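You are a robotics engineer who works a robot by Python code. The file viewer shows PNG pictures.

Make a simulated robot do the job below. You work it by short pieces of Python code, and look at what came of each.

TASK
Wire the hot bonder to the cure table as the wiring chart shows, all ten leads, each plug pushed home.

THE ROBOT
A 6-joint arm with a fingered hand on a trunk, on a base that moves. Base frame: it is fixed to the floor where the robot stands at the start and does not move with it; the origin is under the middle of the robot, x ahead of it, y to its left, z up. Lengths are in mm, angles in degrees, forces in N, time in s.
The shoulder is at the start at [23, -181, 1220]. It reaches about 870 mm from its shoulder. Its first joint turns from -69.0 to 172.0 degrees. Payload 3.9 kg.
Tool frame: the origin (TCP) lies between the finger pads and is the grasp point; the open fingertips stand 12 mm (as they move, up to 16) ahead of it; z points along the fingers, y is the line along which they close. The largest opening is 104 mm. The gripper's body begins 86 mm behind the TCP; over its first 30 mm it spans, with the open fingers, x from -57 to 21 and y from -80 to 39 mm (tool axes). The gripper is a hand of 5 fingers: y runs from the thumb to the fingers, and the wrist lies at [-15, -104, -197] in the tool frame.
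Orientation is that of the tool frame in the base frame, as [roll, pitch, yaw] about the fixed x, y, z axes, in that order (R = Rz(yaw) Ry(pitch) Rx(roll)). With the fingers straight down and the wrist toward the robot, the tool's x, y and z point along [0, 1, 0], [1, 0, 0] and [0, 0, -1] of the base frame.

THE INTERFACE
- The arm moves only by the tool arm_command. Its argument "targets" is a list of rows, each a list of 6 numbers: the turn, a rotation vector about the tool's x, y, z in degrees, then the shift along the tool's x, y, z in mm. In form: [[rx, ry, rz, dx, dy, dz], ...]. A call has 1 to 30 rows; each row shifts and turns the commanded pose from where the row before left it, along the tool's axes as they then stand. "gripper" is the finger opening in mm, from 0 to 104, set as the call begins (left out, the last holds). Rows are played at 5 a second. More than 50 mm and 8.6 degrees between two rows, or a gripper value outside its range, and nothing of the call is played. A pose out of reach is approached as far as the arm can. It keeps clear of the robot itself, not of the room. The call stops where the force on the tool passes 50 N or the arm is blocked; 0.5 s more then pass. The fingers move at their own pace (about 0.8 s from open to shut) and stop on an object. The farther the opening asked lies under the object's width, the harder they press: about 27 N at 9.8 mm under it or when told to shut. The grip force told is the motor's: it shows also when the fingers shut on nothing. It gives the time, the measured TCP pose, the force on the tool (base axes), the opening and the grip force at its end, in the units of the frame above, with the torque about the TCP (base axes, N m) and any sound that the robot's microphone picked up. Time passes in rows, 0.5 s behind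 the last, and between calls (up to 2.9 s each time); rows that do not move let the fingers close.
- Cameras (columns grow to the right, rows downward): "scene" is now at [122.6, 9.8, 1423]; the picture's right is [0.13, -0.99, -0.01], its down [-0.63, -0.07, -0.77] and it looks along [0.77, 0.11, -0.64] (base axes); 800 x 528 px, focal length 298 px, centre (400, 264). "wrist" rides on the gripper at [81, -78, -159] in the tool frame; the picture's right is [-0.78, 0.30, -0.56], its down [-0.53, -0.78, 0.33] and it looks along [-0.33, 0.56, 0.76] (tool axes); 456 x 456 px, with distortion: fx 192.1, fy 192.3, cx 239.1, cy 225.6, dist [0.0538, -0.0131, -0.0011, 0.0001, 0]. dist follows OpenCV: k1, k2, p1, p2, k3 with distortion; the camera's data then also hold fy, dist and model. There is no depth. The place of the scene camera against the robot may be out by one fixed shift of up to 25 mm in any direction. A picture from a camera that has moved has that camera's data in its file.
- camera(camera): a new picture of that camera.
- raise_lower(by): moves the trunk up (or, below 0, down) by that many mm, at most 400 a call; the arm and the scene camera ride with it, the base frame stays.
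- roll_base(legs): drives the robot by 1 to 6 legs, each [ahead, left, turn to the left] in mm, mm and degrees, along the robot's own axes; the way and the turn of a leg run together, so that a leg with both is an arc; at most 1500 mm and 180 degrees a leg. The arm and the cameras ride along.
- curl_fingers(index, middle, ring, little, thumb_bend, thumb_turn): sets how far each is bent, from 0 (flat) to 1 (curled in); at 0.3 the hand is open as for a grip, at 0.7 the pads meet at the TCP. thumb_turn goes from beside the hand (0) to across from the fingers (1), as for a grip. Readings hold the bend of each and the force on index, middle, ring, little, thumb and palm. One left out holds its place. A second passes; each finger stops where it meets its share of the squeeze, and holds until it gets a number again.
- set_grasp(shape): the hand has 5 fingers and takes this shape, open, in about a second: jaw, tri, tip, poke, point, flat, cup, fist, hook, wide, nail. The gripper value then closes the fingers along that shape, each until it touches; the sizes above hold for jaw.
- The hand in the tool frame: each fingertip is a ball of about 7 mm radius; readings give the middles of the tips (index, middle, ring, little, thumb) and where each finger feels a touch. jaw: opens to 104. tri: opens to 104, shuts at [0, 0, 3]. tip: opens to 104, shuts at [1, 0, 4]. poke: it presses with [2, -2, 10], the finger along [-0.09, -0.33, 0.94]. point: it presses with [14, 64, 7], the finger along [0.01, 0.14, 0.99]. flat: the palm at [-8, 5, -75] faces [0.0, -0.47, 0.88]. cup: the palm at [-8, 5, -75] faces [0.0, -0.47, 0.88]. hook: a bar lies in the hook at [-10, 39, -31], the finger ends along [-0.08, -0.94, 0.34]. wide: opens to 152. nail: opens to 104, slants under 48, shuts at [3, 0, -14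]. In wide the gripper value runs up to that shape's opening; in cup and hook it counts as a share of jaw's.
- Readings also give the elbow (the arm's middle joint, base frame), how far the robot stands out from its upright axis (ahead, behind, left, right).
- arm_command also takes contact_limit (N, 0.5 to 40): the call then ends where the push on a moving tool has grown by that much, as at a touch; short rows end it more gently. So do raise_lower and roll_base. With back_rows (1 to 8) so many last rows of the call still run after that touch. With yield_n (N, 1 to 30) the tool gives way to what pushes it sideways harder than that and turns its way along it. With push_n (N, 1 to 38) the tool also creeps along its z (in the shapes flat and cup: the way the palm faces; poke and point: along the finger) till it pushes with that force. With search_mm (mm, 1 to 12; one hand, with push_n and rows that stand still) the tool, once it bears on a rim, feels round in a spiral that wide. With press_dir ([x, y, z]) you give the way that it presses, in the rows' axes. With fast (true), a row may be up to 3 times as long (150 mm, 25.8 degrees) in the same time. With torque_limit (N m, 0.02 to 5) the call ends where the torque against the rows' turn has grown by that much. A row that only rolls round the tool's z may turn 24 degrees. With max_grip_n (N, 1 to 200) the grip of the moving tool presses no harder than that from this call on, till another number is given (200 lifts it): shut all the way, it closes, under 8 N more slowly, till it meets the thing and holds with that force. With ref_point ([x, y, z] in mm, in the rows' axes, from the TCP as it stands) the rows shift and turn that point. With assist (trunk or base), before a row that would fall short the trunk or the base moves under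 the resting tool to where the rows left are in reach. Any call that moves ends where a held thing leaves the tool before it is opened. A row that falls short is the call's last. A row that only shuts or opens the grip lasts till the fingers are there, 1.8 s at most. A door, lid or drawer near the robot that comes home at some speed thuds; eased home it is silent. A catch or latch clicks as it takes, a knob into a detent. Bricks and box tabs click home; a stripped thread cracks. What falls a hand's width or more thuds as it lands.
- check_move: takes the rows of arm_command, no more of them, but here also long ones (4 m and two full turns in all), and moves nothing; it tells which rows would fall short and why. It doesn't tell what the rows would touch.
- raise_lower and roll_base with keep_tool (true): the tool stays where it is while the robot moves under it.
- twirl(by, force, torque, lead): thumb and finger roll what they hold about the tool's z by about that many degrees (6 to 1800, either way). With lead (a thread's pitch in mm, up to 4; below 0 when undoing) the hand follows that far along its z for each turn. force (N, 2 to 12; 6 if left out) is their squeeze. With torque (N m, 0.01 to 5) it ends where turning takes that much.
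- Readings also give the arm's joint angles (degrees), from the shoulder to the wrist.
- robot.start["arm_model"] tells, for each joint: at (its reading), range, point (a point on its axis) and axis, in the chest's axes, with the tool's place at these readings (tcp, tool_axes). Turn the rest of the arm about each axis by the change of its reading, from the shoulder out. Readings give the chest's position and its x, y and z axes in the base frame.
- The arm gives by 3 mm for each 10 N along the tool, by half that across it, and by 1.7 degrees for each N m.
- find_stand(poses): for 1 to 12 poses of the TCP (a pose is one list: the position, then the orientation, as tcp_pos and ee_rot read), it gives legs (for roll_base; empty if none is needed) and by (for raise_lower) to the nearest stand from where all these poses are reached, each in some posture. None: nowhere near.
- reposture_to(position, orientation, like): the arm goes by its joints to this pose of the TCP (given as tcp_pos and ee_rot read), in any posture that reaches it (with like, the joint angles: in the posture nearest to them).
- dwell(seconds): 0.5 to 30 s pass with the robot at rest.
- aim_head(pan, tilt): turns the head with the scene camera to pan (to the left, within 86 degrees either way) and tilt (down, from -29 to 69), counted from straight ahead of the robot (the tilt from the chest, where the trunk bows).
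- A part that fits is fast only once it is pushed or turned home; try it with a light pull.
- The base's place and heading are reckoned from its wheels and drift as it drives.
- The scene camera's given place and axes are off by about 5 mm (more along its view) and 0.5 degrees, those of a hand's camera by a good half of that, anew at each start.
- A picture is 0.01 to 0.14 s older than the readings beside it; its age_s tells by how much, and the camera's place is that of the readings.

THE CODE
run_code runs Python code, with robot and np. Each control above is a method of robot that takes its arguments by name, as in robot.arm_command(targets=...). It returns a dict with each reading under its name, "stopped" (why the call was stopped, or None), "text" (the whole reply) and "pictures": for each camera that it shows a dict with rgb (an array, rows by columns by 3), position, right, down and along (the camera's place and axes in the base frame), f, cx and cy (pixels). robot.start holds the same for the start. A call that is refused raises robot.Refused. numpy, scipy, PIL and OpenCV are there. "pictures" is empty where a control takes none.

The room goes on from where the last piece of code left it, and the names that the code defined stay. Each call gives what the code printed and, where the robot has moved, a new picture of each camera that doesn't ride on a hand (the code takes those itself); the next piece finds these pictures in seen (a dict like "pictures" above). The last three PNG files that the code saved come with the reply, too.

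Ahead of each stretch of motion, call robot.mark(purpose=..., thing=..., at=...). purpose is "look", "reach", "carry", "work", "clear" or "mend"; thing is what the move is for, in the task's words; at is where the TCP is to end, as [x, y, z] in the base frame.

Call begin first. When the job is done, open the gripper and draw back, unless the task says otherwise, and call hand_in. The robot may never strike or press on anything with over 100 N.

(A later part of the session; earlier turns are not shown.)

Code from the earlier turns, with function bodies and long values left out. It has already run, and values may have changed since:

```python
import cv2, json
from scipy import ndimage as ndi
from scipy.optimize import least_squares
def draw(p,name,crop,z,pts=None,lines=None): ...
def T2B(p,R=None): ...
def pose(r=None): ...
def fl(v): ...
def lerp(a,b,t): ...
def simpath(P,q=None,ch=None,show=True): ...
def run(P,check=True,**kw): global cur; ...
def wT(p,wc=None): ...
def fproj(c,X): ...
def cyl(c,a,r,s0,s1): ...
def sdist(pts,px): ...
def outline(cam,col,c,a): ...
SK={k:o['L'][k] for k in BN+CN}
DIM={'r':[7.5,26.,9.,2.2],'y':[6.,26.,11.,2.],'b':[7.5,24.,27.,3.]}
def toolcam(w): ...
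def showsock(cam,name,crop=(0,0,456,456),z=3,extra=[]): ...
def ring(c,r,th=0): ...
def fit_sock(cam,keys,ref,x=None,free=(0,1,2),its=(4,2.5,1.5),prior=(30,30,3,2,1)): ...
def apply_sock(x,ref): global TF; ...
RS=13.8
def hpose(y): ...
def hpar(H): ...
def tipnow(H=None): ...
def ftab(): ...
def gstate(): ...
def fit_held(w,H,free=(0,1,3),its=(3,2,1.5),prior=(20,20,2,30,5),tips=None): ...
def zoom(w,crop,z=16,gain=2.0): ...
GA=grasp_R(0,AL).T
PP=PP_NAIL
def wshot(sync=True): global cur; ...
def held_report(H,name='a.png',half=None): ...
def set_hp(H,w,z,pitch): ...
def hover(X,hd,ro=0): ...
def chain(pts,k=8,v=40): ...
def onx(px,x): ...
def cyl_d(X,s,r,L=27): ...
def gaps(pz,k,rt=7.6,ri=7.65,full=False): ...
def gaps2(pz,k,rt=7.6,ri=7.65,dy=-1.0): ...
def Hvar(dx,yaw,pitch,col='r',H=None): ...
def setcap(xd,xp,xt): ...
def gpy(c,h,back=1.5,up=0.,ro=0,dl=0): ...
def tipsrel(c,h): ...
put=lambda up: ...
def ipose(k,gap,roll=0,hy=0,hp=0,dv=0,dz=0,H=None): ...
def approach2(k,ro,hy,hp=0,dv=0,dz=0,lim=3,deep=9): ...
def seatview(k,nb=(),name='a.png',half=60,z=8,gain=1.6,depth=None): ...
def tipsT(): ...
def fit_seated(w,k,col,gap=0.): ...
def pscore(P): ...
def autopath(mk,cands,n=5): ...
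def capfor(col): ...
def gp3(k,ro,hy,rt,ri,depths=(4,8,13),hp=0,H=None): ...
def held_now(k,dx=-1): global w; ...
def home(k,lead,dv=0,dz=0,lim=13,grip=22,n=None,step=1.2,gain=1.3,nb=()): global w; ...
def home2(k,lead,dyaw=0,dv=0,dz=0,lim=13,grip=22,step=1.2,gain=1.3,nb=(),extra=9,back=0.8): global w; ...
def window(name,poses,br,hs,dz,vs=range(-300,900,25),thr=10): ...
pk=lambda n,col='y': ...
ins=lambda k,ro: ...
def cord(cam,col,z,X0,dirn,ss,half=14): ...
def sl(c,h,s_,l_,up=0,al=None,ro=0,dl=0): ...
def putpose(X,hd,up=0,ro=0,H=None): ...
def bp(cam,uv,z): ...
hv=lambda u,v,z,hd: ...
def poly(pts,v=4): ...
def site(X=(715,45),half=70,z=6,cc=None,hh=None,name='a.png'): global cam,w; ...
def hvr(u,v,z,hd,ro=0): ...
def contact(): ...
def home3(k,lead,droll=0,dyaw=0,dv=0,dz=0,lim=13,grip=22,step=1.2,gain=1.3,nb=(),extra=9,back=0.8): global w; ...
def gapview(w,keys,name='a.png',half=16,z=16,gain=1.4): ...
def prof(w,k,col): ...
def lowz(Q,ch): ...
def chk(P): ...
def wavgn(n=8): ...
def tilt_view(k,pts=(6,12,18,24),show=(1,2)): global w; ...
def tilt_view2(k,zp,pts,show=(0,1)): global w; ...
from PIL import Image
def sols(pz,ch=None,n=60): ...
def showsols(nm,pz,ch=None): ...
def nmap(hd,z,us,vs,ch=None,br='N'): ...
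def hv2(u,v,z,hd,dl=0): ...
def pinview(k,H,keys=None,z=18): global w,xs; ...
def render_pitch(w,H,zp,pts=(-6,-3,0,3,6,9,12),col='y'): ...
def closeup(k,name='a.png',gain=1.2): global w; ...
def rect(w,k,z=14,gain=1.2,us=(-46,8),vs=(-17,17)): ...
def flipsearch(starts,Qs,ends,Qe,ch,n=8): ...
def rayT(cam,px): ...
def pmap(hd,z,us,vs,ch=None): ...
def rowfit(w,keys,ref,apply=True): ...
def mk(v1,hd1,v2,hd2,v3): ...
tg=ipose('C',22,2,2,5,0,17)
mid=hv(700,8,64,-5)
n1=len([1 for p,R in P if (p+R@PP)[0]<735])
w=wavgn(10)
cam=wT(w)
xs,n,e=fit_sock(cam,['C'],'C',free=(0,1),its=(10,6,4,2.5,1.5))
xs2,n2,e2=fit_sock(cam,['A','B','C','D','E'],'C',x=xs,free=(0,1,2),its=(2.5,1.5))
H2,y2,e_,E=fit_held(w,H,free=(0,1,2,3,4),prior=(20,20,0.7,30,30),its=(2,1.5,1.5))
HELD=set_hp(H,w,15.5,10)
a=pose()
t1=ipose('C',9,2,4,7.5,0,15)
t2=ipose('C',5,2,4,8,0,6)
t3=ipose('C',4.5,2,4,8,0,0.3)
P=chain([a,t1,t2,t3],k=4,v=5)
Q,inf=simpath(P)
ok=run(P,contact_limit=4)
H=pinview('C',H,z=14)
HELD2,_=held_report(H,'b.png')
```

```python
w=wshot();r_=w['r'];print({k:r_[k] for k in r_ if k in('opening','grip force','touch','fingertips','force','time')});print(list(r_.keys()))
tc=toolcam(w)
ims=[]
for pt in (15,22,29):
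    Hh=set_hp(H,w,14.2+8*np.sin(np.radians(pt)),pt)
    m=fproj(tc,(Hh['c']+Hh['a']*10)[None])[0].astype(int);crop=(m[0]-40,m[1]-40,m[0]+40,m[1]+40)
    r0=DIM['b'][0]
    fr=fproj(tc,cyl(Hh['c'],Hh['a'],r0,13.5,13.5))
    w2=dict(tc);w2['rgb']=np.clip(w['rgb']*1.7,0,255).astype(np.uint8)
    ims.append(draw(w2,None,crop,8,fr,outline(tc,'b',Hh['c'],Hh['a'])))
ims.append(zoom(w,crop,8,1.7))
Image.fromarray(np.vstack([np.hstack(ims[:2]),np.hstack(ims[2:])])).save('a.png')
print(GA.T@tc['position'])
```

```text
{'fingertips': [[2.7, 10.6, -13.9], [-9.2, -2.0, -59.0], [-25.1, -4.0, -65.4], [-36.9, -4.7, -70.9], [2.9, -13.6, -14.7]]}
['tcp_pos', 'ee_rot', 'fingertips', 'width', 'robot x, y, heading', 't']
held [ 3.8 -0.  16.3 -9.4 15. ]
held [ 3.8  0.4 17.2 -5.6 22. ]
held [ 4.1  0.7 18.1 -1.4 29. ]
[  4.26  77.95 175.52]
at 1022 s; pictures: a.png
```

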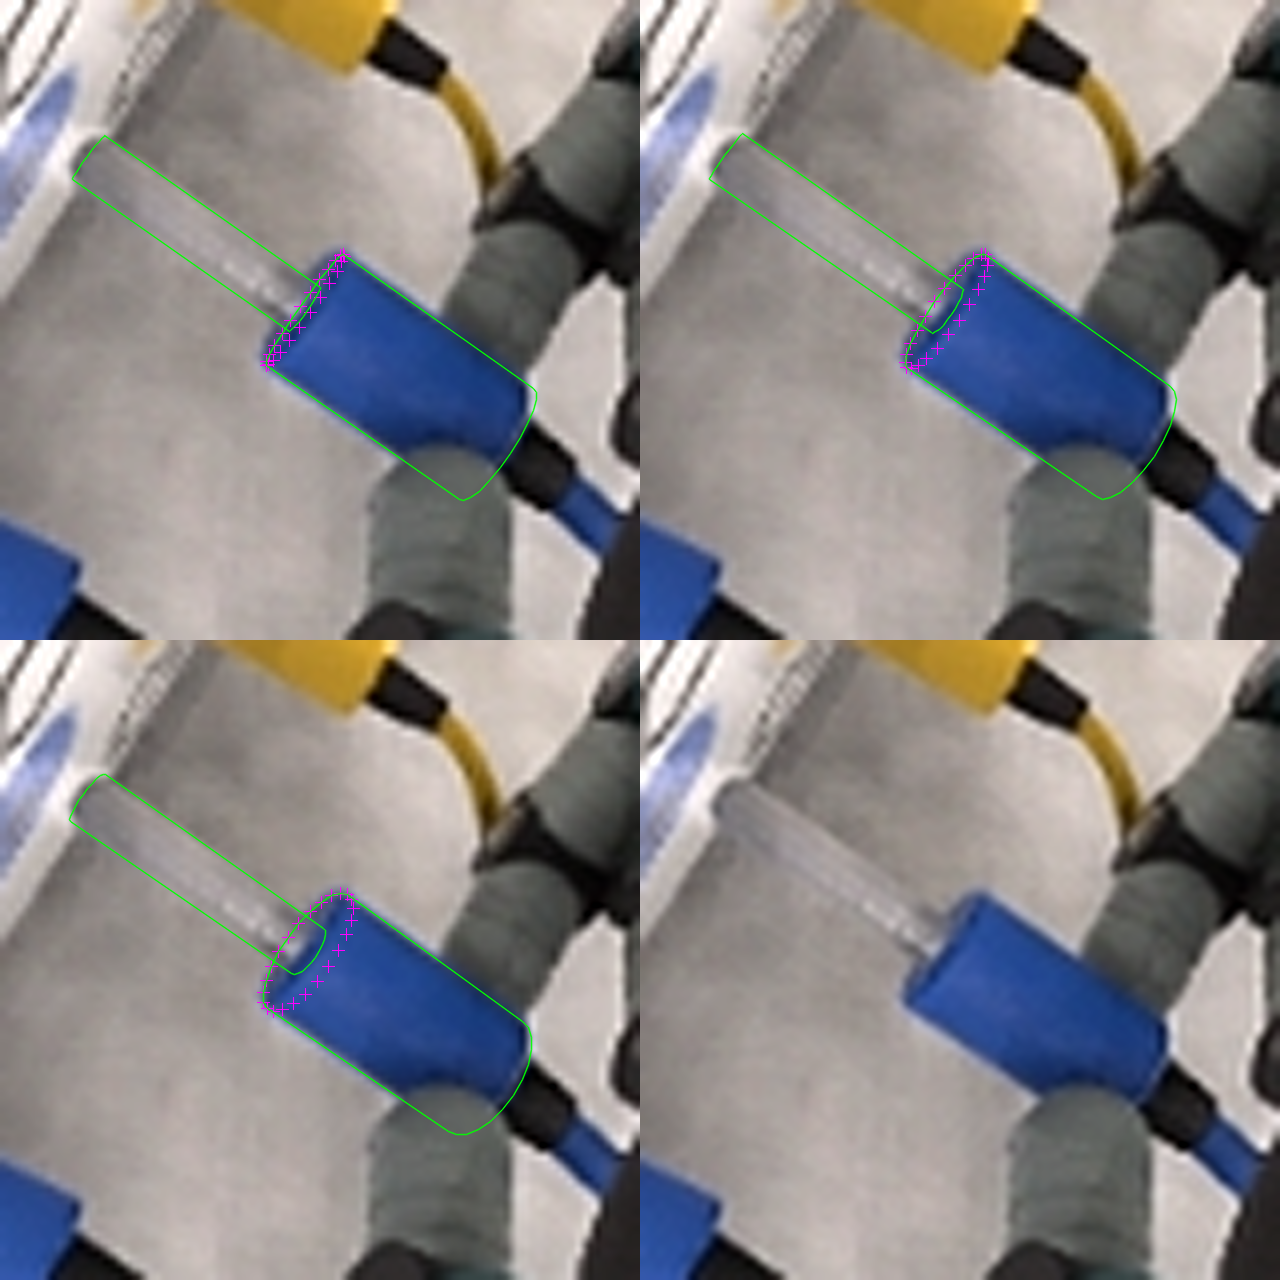

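```python
wa=wavgn(3);wb=wavgn(5);print(wa['r']['t'],wb['r']['t'])
for ww in (w,wa,wb): set_hp(H,ww,16.9,20)
w=wb;tc=toolcam(w)
def render_fit(w,pt,zp=14.2,y0=None,show=False):
    tc=toolcam(w);r,L,pl,pr=DIM['b'];rgb=w['rgb'].astype(float)
    Hh=dict(H);y=hpar(H);y[2]=zp+8*np.sin(np.radians(pt));y[4]=pt;y[3]=-6.5+0.55*(pt-20);y[1]=0.3;Hh['c'],Hh['a']=hpose(y)
    m=fproj(tc,(Hh['c']+Hh['a']*L/2)[None])[0];x0,y0_=(m-18).astype(int);N=36;yy,xx=np.mgrid[y0_:y0_+N,x0:x0+N];E=np.c_[xx.ravel(),yy.ravel()].astype(float)
    ax=np.diff(fproj(tc,np.array([Hh['c'],Hh['c']+Hh['a']])),axis=0)[0];ax/=np.linalg.norm(ax);s_=(E-m)@ax;l_=(E-m)@[-ax[1],ax[0]]
    keep=(s_>-9)&(s_<7)&(np.abs(l_)<12)&~((np.abs(l_)<4.8)&(s_>-2.5));obs=rgb[yy,xx].reshape(-1,3)[keep]
    S=4;fy,fx=np.mgrid[0:N*S,0:N*S];F=np.c_[x0+(fx.ravel()+0.5)/S-0.5,y0_+(fy.ravel()+0.5)/S-0.5]
    def rs(v,ret=False):
        yy_=[v[0],v[1],y[2],v[2],pt];c_,a_=hpose(yy_)
        Ms=[]
        for s0 in (-L/2,L/2-0.001):
            d=sdist(fproj(tc,cyl(c_,a_,r+v[4],s0,L/2)),F).reshape(N*S,N*S);M=np.clip(0.5-d*S,0,1)
            Ms.append(ndi.gaussian_filter(M,abs(v[3])*S).reshape(N,S,N,S).mean((1,3)).ravel()[keep])
        B=Ms[0]-Ms[1];lk=l_[keep]/8;G=1-Ms[0]
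        A=np.c_[G,G*lk,G*s_[keep]/10,B,B*lk,B*lk**2,B*lk**3,B*lk**4,Ms[1],Ms[1]*lk];co=np.linalg.lstsq(A,obs,rcond=None)[0]
        if ret: return co[[0,3,8]].round()
        return (A@co-obs).ravel()
    g=least_squares(rs,[y[0],y[1],y[3],0.6,0.0],x_scale=[1,1,2,0.3,0.3],max_nfev=25)
    print(pt,g.x.round(2),round(np.sqrt(np.mean(g.fun**2)),3),rs(g.x,True).tolist());return g
for pt in (14,17,20,23,26): render_fit(w,pt)
m=fproj(tc,(H['c']+H['a']*10)[None])[0].astype(int)
Image.fromarray(zoom(w,(m[0]-36,m[1]-36,m[0]+30,m[1]+24),18,1.8)).save('a.png')
```

```text
1015.4 1015.4
held [ 3.9  0.2 16.9 -6.7 20. ]
held [ 3.7  0.3 16.9 -6.7 20. ]
held [ 3.7  0.3 16.9 -6.8 20. ]
14 [ 4.7  -0.78 -7.78  0.39  0.11] 4.049 [[97.0, 93.0, 93.0], [31.0, 50.0, 95.0], [38.0, 40.0, 55.0]]
17 [ 4.62 -0.51 -6.46  0.31  0.1 ] 3.71 [[97.0, 93.0, 93.0], [31.0, 50.0, 94.0], [42.0, 48.0, 68.0]]
20 [ 4.48 -0.21 -5.22  0.3   0.05] 3.458 [[97.0, 93.0, 93.0], [30.0, 49.0, 94.0], [38.0, 46.0, 70.0]]
23 [ 4.35  0.14 -4.32  0.29  0.01] 3.535 [[97.0, 93.0, 93.0], [30.0, 49.0, 94.0], [34.0, 43.0, 71.0]]
26 [ 4.32  0.47 -3.46  0.27 -0.01] 3.817 [[98.0, 94.0, 93.0], [30.0, 49.0, 94.0], [33.0, 44.0, 75.0]]
at 1022 s; pictures: a.png
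```

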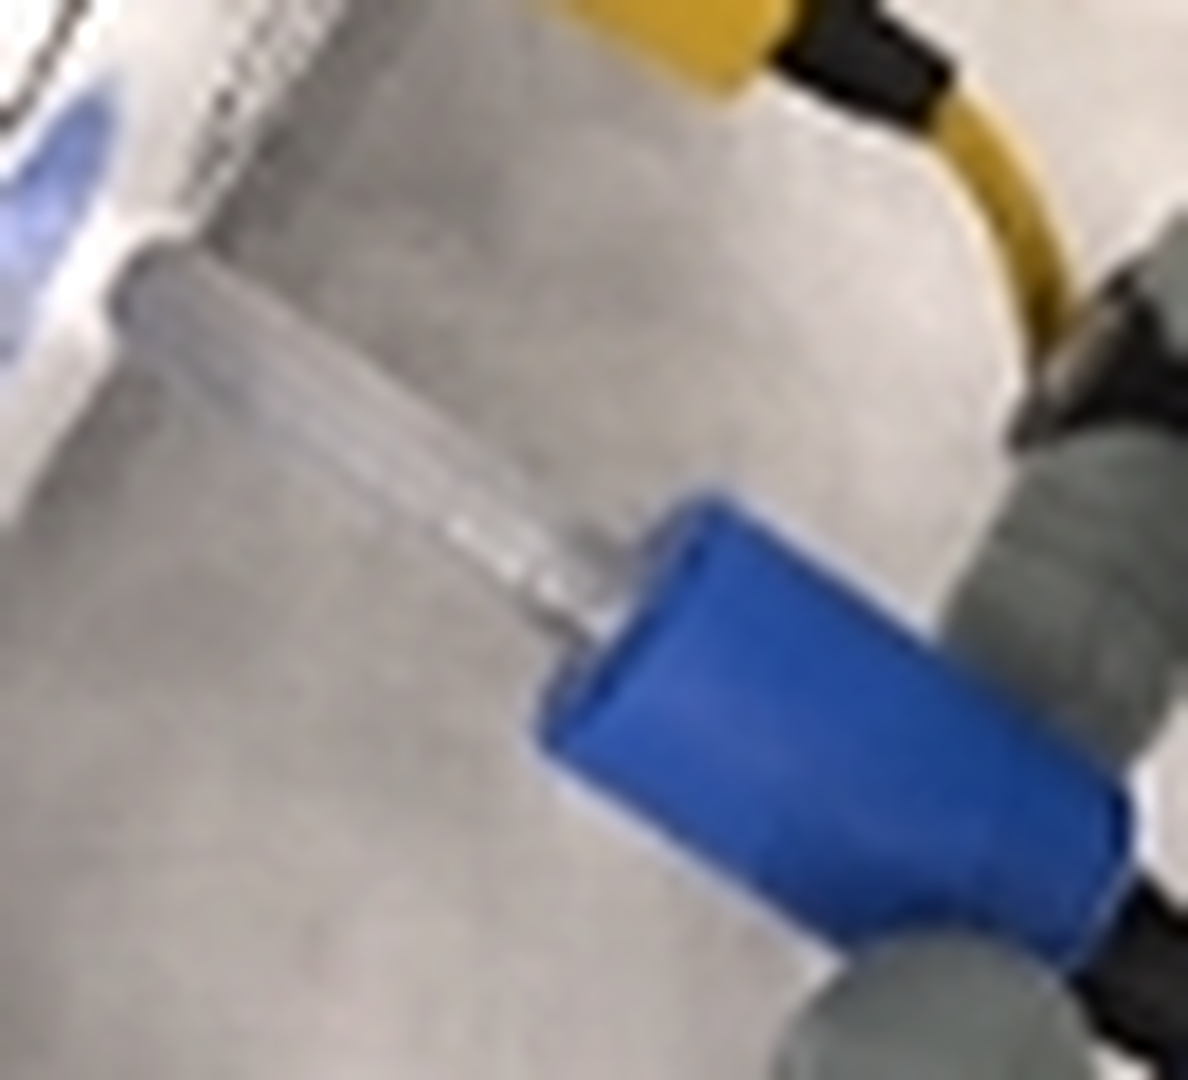

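```python
cam=wT(w);xs,n,e=fit_sock(cam,['C'],'C',free=(0,1),its=(4,2.5,1.5));print(xs,n,e);apply_sock(xs,'C')
HELD=dict(H);HELD['c'],HELD['a']=hpose([4.4,0.35,17.1,-6.1,21])
print('tip',(tipnow()-SK['C']).round(1),'pinch',(pose()[0]+pose()[1]@PP-SK['C']).round(1))
a=pose();t3=ipose('C',4,2,4,11,0,0)
P=[lerp(a,t3,f) for f in (0.3,0.62,0.88,1)]
Q,inf=simpath(P);print(chk(P));assert min(inf['margin'])>5
robot.mark(purpose='work',thing='plug into socket C',at=fl(T2B(ipose('C',-29.5,2,3,8)[0])))
ok=run(P,contact_limit=4);gstate()
w=wshot();H=set_hp(HELD,w,17.1,21)
print('pinch',(pose()[0]+pose()[1]@PP-SK['C']).round(1))
for pt in (15,18,21,24,27): render_fit(w,pt)
cam=wT(w);xs,n,e=fit_sock(cam,['C'],'C',free=(0,1),its=(4,2.5,1.5));print(xs,n,e,'tip rel',(tipnow(H)-SK['C']-[xs[0],xs[1],0]).round(1))
m=fproj(toolcam(w),(H['c']+H['a']*20)[None])[0].astype(int);crop=(m[0]-40,m[1]-36,m[0]+40,m[1]+30)
S=SK['C']+[xs[0],xs[1],0];V=fproj(cam,ring(S,RS,0))
Image.fromarray(np.hstack([draw(w,None,crop,11,fproj(cam,S[None]),outline(toolcam(w),'b',H['c'],H['a'])+[np.r_[V,V[:1]]]),zoom(w,crop,11,1.6)])).save('a.png')
```

```text
[ 0.01 -1.44  0.    0.    0.  ] {'C': 61} 0.19471301994400392
tip [-6.7 -0.8 10.7] pinch [-57.5   0.   -0.4]
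{'n': 4, 'err': np.float64(0.0), 'margin': [36.0, 74.0, 64.0, 29.0, 45.0, 134.0], 'clear': 59, 'sigma': 50, 'step': 4, 'zmin': 841, 'qend': [-27.0, 71.0, 66.0, -135.0, 70.0, -38.0]}
(True, 'every row is in reach\nfingertips at the last pose, as now bent (base frame): [[792.0, 176.0, 854.0], [766.0, 179.0, 896.0], [749.0, 175.0, 898.0], [737.0, 172.0')
t 1023.3 z 840.8 w 8.4 grip 15.8 [14.9, 0.0, 0.0, 0.0, 15.3, 0.1] tips [6.5, 9.9, -13.4] [2.8, -12.9, -15.8] touch [[7.5, 6.1, -13.8], None, None, None, [2.8, -7.9, -14.0]] F [-2.6  0.3  1.1] None
held [ 5.6  1.5 17.1  4.9 21. ]
pinch [-56.1   2.2  -8. ]
15 [6.23 0.66 3.52 0.41 0.19] 9.49 [[88.0, 84.0, 84.0], [26.0, 46.0, 89.0], [87.0, 81.0, 76.0]]
18 [12.36 -8.63 45.71  2.06 -4.63] 10.353 [[69.0, 72.0, 85.0], [-21.0, 14.0, 78.0], [1471.0, 1462.0, 1494.0]]
21 [ 8.66  1.82 -5.56  2.17 -4.  ] 10.283 [[85.0, 82.0, 83.0], [12.0, 38.0, 92.0], [1383.0, 1508.0, 1837.0]]
24 [ 8.61  2.04 -3.99  2.25 -3.97] 10.628 [[88.0, 84.0, 84.0], [7.0, 35.0, 91.0], [1220.0, 1308.0, 1545.0]]
27 [13.03 -6.42 52.67  2.46 -5.66] 10.251 [[69.0, 72.0, 85.0], [-35.0, 5.0, 78.0], [1713.0, 1698.0, 1739.0]]
[0.7  0.72 0.   0.   0.  ] {'C': 63} 0.15307915461301036 tip rel [-5.   9.4  0.9]
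at 1024 s; pictures: scene, a.png
```

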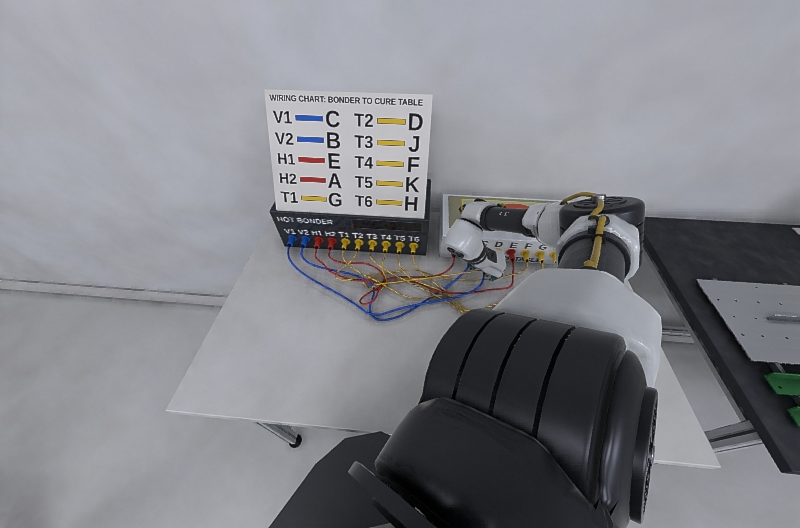

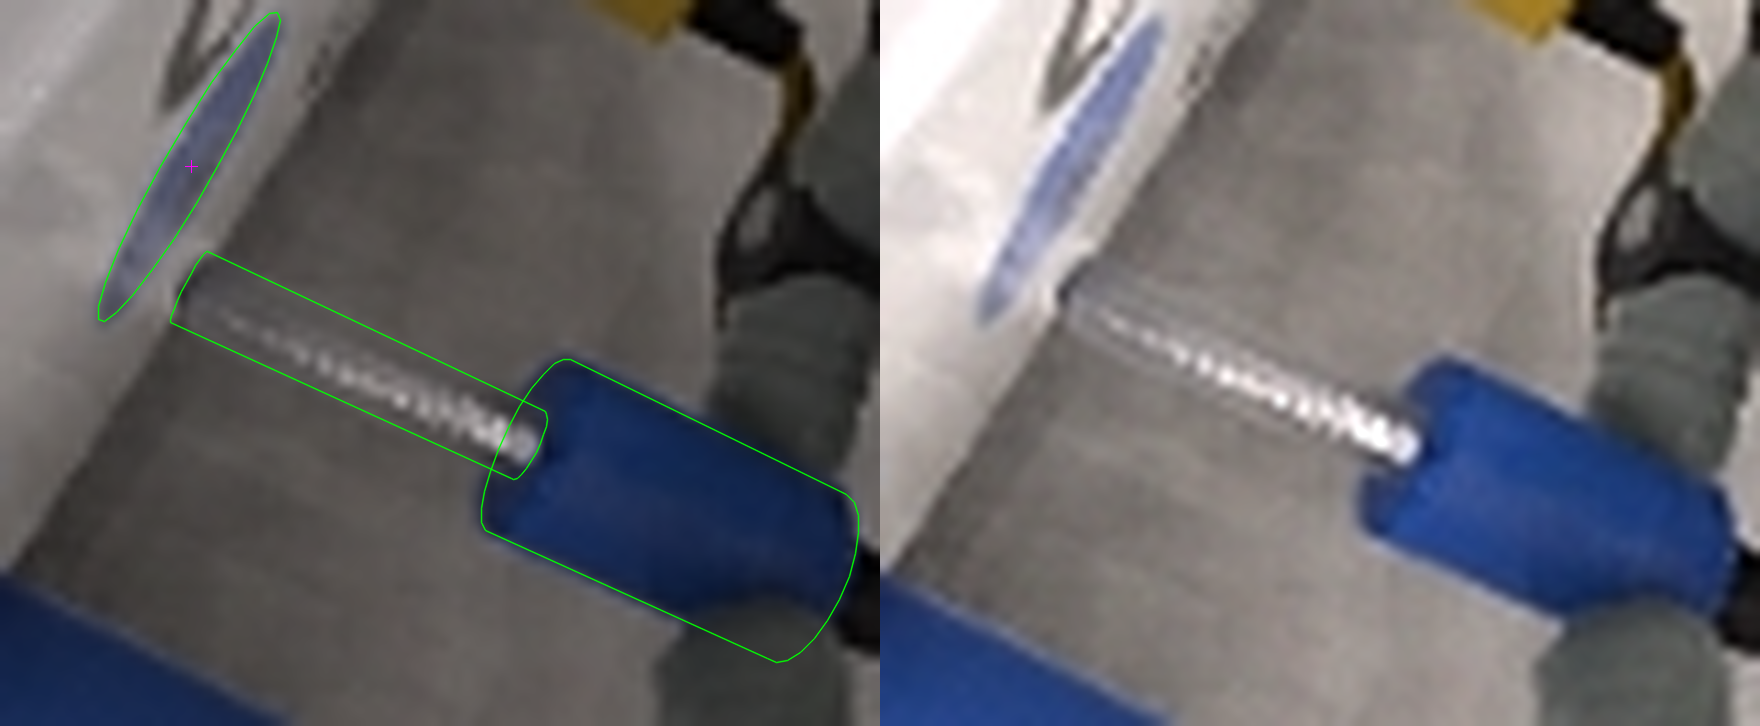

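```python
w1=wshot();w=wavgn(6);print(w1['r']['fingertips'],w['r']['fingertips'])
for ww in (w1,w): H=set_hp(H,ww,17.5,25)
def render_fit2(w,H,pt,zp=14.2):
    tc=toolcam(w);r,L,pl,pr=DIM['b'];rgb=w['rgb'].astype(float)
    y=hpar(H);y[2]=zp+8*np.sin(np.radians(pt));y[3]+=0.55*(pt-y[4]);y[4]=pt;Hh=dict(H);Hh['c'],Hh['a']=hpose(y);Hh,y,_,_=fit_held(w,Hh,its=(2.5,1.5))
    m=fproj(tc,(H['c']+H['a']*L/2)[None])[0];x0,y0_=(m-20).astype(int);N=40;yy,xx=np.mgrid[y0_:y0_+N,x0:x0+N];E=np.c_[xx.ravel(),yy.ravel()].astype(float)
    ax=np.diff(fproj(tc,np.array([H['c'],H['c']+H['a']])),axis=0)[0];ax/=np.linalg.norm(ax);s_=(E-m)@ax;l_=(E-m)@[-ax[1],ax[0]]
    keep=(s_>-11)&(s_<8)&(np.abs(l_)<12)&~((np.abs(l_)<5)&(s_>-3.5));obs=rgb[yy,xx].reshape(-1,3)[keep]
    S=4;fy,fx=np.mgrid[0:N*S,0:N*S];F=np.c_[x0+(fx.ravel()+0.5)/S-0.5,y0_+(fy.ravel()+0.5)/S-0.5]
    def rs(v):
        c_,a_=hpose([v[0],v[1],y[2],y[3],pt]);Ms=[]
        for s0 in (-L/2,L/2-0.001):
            d=sdist(fproj(tc,cyl(c_,a_,r+0.05,s0,L/2)),F).reshape(N*S,N*S);M=np.clip(0.5-d*S,0,1)
            Ms.append(ndi.gaussian_filter(M,0.35*S).reshape(N,S,N,S).mean((1,3)).ravel()[keep])
        B=Ms[0]-Ms[1];lk=l_[keep]/8;G=1-Ms[0]
        A=np.c_[G,G*lk,G*s_[keep]/10,B,B*lk,B*lk**2,B*lk**3,B*lk**4,Ms[1],Ms[1]*lk];co=np.linalg.lstsq(A,obs,rcond=None)[0]
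        return (A@co-obs).ravel()
    g=least_squares(rs,[y[0],y[1]],max_nfev=25)
    print(pt,y.round(1),g.x.round(2),round(np.sqrt(np.mean(g.fun**2)),3));return g,Hh
ims=[];tc=toolcam(w);m=fproj(tc,(H['c']+H['a']*14)[None])[0].astype(int);crop=(m[0]-36,m[1]-30,m[0]+36,m[1]+30)
for pt in (18,21,24,27,30,33,36):
    g,Hh=render_fit2(w,H,pt)
    if pt in (21,27,33):
        w2=dict(tc);w2['rgb']=np.clip(w['rgb']*1.9,0,255).astype(np.uint8)
        ims.append(draw(w2,None,crop,11,fproj(tc,cyl(Hh['c'],Hh['a'],7.6,13.5,13.5)),outline(tc,'b',Hh['c'],Hh['a'])))
ims.append(zoom(w,crop,11,1.9))
Image.fromarray(np.vstack([np.hstack(ims[:2]),np.hstack(ims[2:])])).save('a.png')
Image.fromarray(cv2.resize(np.clip(w['rgb']*1.3,0,255).astype(np.uint8),None,fx=2.5,fy=2.5,interpolation=cv2.INTER_CUBIC)).save('c.png')
```

```text
[[6.5, 9.9, -13.4], [-9.1, -2.5, -58.1], [-25.1, -4.0, -65.4], [-36.9, -4.7, -70.9], [2.8, -12.9, -15.8]] [[6.5, 9.9, -13.4], [-9.1, -2.5, -58.1], [-25.1, -4.0, -65.4], [-36.9, -4.7, -70.9], [2.8, -12.9, -15.8]]
held [ 5.5  1.7 17.5  7.7 25. ]
held [ 5.6  1.7 17.5  7.1 25. ]
18 [ 5.6  1.3 16.7  3.4 18. ] [5.97 1.17] 4.263
21 [ 5.6  1.5 17.1  4.9 21. ] [5.87 1.4 ] 4.115
24 [ 5.6  1.7 17.5  6.7 24. ] [5.84 1.58] 4.087
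27 [ 5.6  1.9 17.8  8.4 27. ] [5.82 1.78] 4.195
30 [ 5.5  2.  18.2 10.6 30. ] [5.94 1.92] 4.59
33 [ 5.5  2.2 18.6 12.8 33. ] [5.97 2.08] 5.0
36 [ 5.4  2.3 18.9 15.  36. ] [6.06 2.24] 5.234
at 1024 s; pictures: a.png, c.png
```

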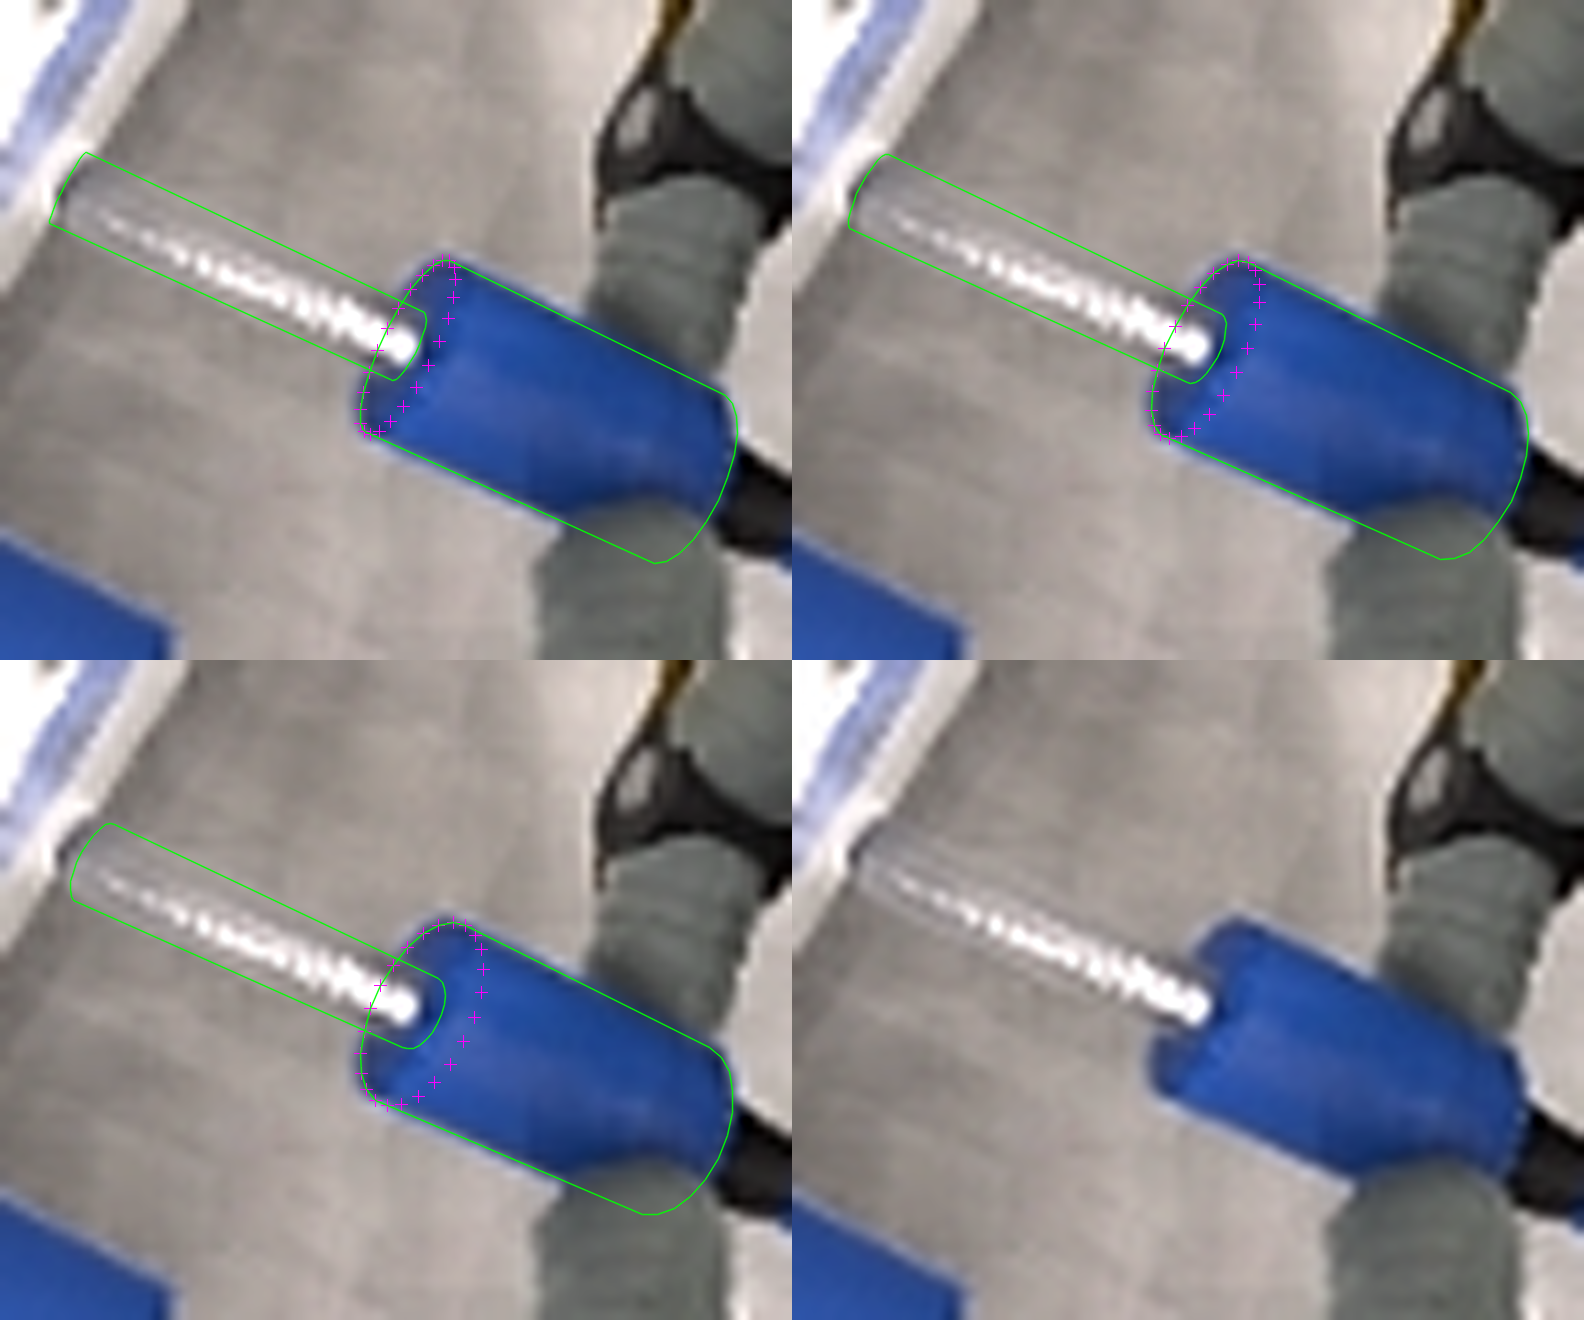

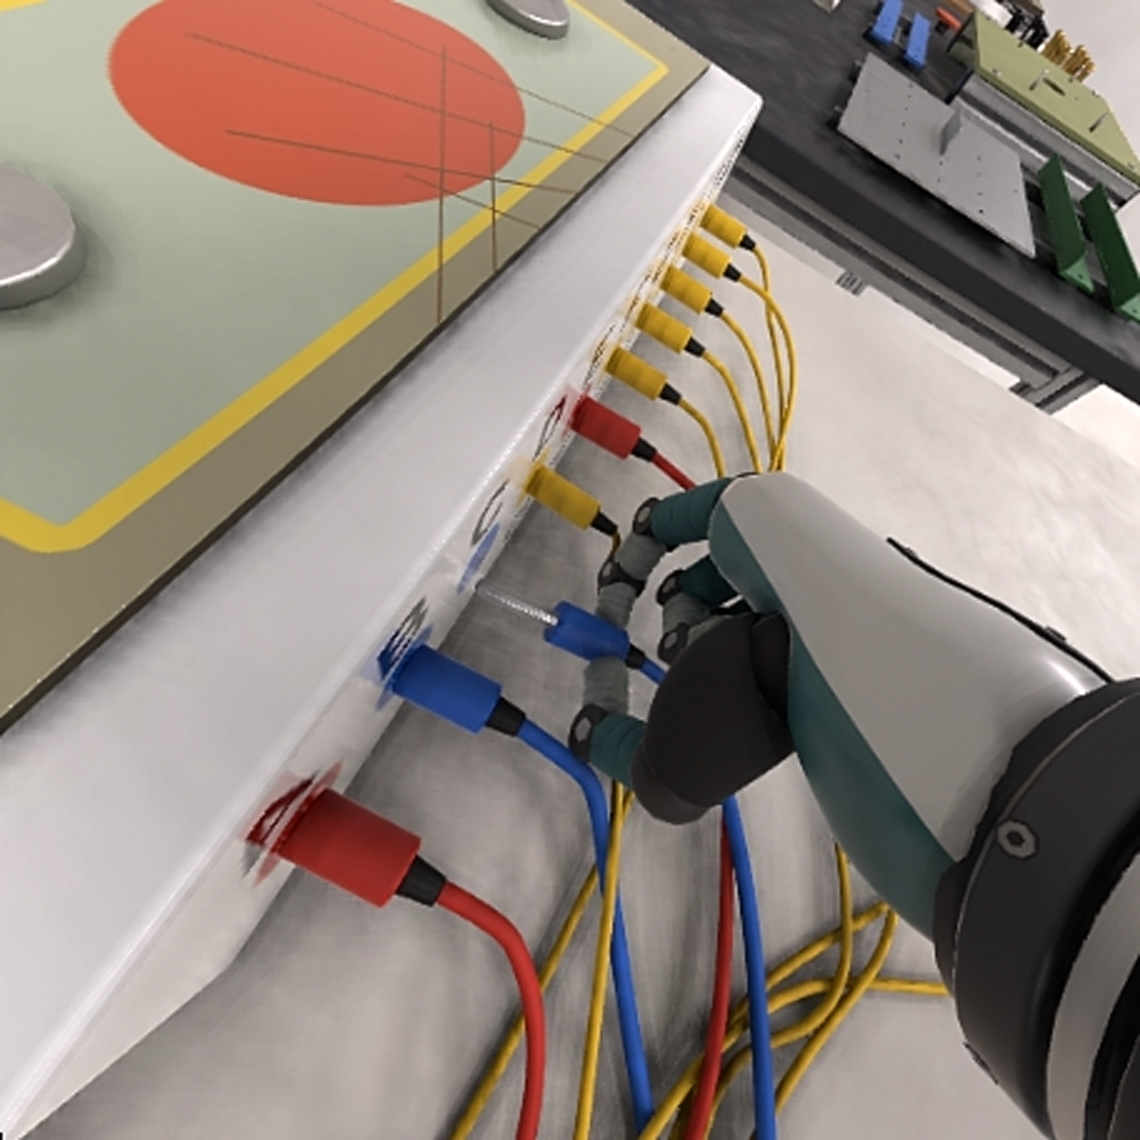

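```python
cam=wT(w);xs,n,e=fit_sock(cam,['C'],'C',free=(0,1),its=(4,2.5,1.5));print(xs,n,e);apply_sock(xs,'C')
HELD=dict(H);HELD['c'],HELD['a']=hpose([5.75,1.5,17.3,5.8,22.5])
print('tip',(tipnow()-SK['C']).round(1),'pinch',(pose()[0]+pose()[1]@PP-SK['C']).round(1))
a=pose();t3=ipose('C',3.5,2,-5,12,0,0);print((t3[0]+t3[1]@PP-SK['C']).round(1),(t3[1]@HELD['a']).round(3))
P=[lerp(a,t3,f) for f in (0.25,0.5,0.75,0.92,1)]
Q,inf=simpath(P);print(chk(P));assert min(inf['margin'])>5
Q2,inf2=simpath([ipose('C',g,2,-5,12) for g in (3,0,-5,-10)],q=Q[-1])
ok=run(P,contact_limit=4);gstate()
def aimview(H,pts=(17,20,23,26),n=3):
    global w,xs
    w=wavgn(n);y=hpar(H);H=set_hp(H,w,y[2],y[4])
    print('pinch',(pose()[0]+pose()[1]@PP-SK['C']).round(1))
    for pt in pts: render_fit2(w,H,pt)
    cam=wT(w);xs,n,e=fit_sock(cam,['C'],'C',free=(0,1),its=(4,2.5,1.5))
    if xs is None: xs=np.zeros(5)
    a_=pose()[1]@H['a'];print(xs,n,e,'tip rel',(tipnow(H)-SK['C']-[xs[0],xs[1],0]).round(1),'world yaw,pitch',np.degrees([np.arctan2(a_[1],a_[0]),np.arcsin(a_[2])]).round(1))
    m=fproj(toolcam(w),(H['c']+H['a']*20)[None])[0].astype(int);crop=(m[0]-40,m[1]-36,m[0]+40,m[1]+30)
    S=SK['C']+[xs[0],xs[1],0];V=fproj(cam,ring(S,RS,0))
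    Image.fromarray(np.hstack([draw(w,None,crop,11,fproj(cam,S[None]),outline(toolcam(w),'b',H['c'],H['a'])+[np.r_[V,V[:1]]]),zoom(w,crop,11,1.6)])).save('a.png');return H
H=aimview(HELD)
```

```text
[0.7  0.77 0.   0.   0.  ] {'C': 64} 0.15100531789175875
tip [-5.   9.8  2.2] pinch [-56.8   1.4  -8. ]
[-56.2  -0.9  -8.7] [0.98 0.01 0.18]
{'n': 5, 'err': np.float64(0.0), 'margin': [42.0, 77.0, 59.0, 25.0, 36.0, 134.0], 'clear': 52, 'sigma': 54, 'step': 5, 'zmin': 841, 'qend': [-17.0, 67.0, 61.0, -139.0, 79.0, -38.0]}
(True, 'every row is in reach\nfingertips at the last pose, as now bent (base frame): [[795.0, 175.0, 854.0], [768.0, 182.0, 894.0], [750.0, 181.0, 898.0], [737.0, 180.0')
{'n': 4, 'err': np.float64(0.0), 'margin': [49.0, 80.0, 55.0, 22.0, 36.0, 130.0], 'clear': 40, 'sigma': 56, 'step': 2, 'zmin': 841, 'qend': [-13.0, 65.0, 57.0, -142.0, 79.0, -42.0]}
t 1024.9 z 839.6 w 7.4 grip 15.7 [15.5, 0.0, 0.0, 0.0, 15.8, 0.0] tips [8.2, 10.3, -12.9] [1.9, -13.0, -14.5] touch [[7.1, 5.5, -14.4], None, None, None, [2.3, -7.1, -14.6]] F [-1.4  0.6  2.2] None
held [ 5.2  2.4 17.3  9.2 22.5]
pinch [-56.3  -0.3  -9.8]
17 [ 5.1  2.  16.5  6.2 17. ] [5.52 2.03] 4.663
20 [ 5.2  2.2 16.9  7.7 20. ] [5.41 2.23] 4.508
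23 [ 5.2  2.4 17.3  9.4 23. ] [5.33 2.4 ] 4.409
26 [ 5.2  2.6 17.7 11.2 26. ] [5.32 2.58] 4.338
[0. 0. 0. 0. 0.] None None tip rel [-4.1  4.2 -0.9] world yaw,pitch [ 3.9 10.6]
at 1025 s; pictures: scene, a.png
```

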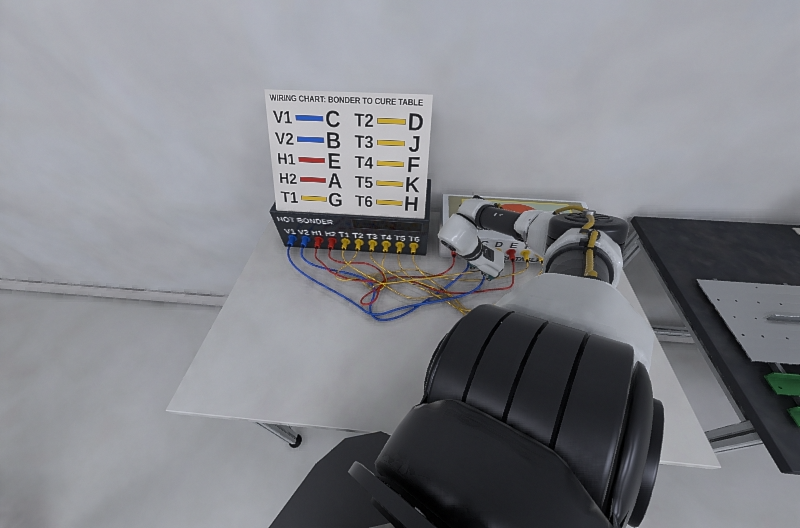

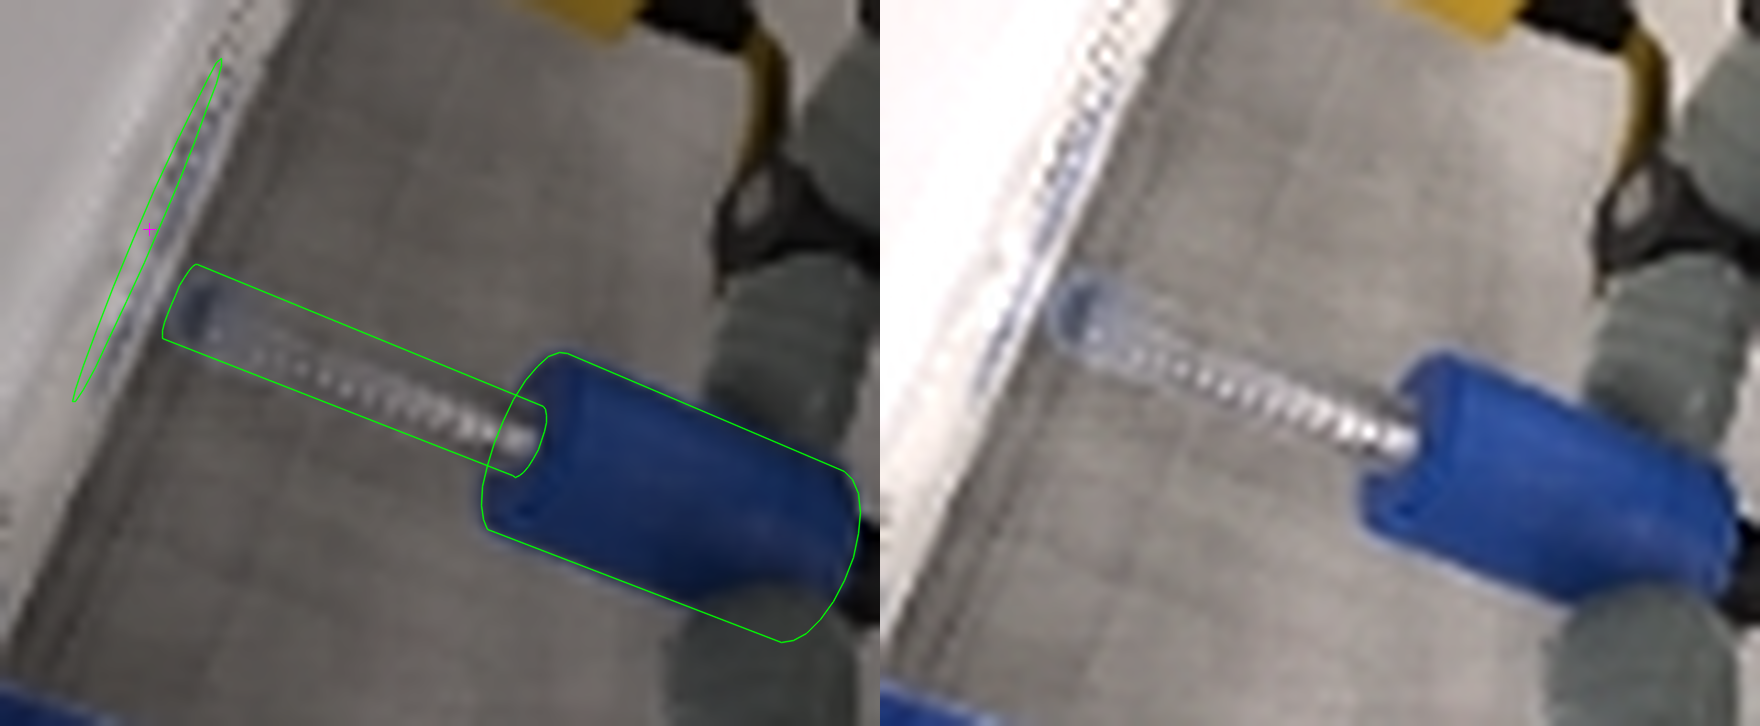

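```python
w1=wshot();w=wavgn(8)
for ww in (w1,w): H=set_hp(H,ww,17.6,25)
for pt in (20,23,26,29,32): render_fit2(w,H,pt)
Image.fromarray(cv2.resize(np.clip(w['rgb']*1.3,0,255).astype(np.uint8),None,fx=2.5,fy=2.5,interpolation=cv2.INTER_CUBIC)).save('c.png')
tc=toolcam(w);m=fproj(tc,(H['c']+H['a']*18)[None])[0].astype(int);crop=(m[0]-36,m[1]-30,m[0]+36,m[1]+30);ims=[]
for pt in (21,25,29):
    Hh=set_hp(H,w,14.2+8*np.sin(np.radians(pt)),pt);w2=dict(tc);w2['rgb']=np.clip(w['rgb']*1.7,0,255).astype(np.uint8)
    ims.append(draw(w2,None,crop,11,fproj(tc,cyl(Hh['c'],Hh['a'],7.6,13.5,13.5)),outline(tc,'b',Hh['c'],Hh['a'])))
ims.append(zoom(w,crop,11,1.7))
Image.fromarray(np.vstack([np.hstack(ims[:2]),np.hstack(ims[2:])])).save('a.png')
```

```text
held [ 5.3  2.5 17.6 10.6 25. ]
held [ 5.2  2.5 17.6 10.8 25. ]
20 [ 5.2  2.2 16.9  7.7 20. ] [5.43 2.23] 4.365
23 [ 5.2  2.4 17.3  9.5 23. ] [5.34 2.4 ] 4.262
26 [ 5.2  2.6 17.7 11.3 26. ] [5.31 2.57] 4.194
29 [ 5.2  2.7 18.1 13.2 29. ] [5.37 2.74] 4.317
32 [ 5.1  2.9 18.4 15.2 32. ] [5.47 2.91] 4.532
held [ 5.2  2.3 17.1  8.3 21. ]
held [ 5.2  2.5 17.6 10.8 25. ]
held [ 5.2  2.7 18.1 13.2 29. ]
at 1025 s; pictures: c.png, a.png
```

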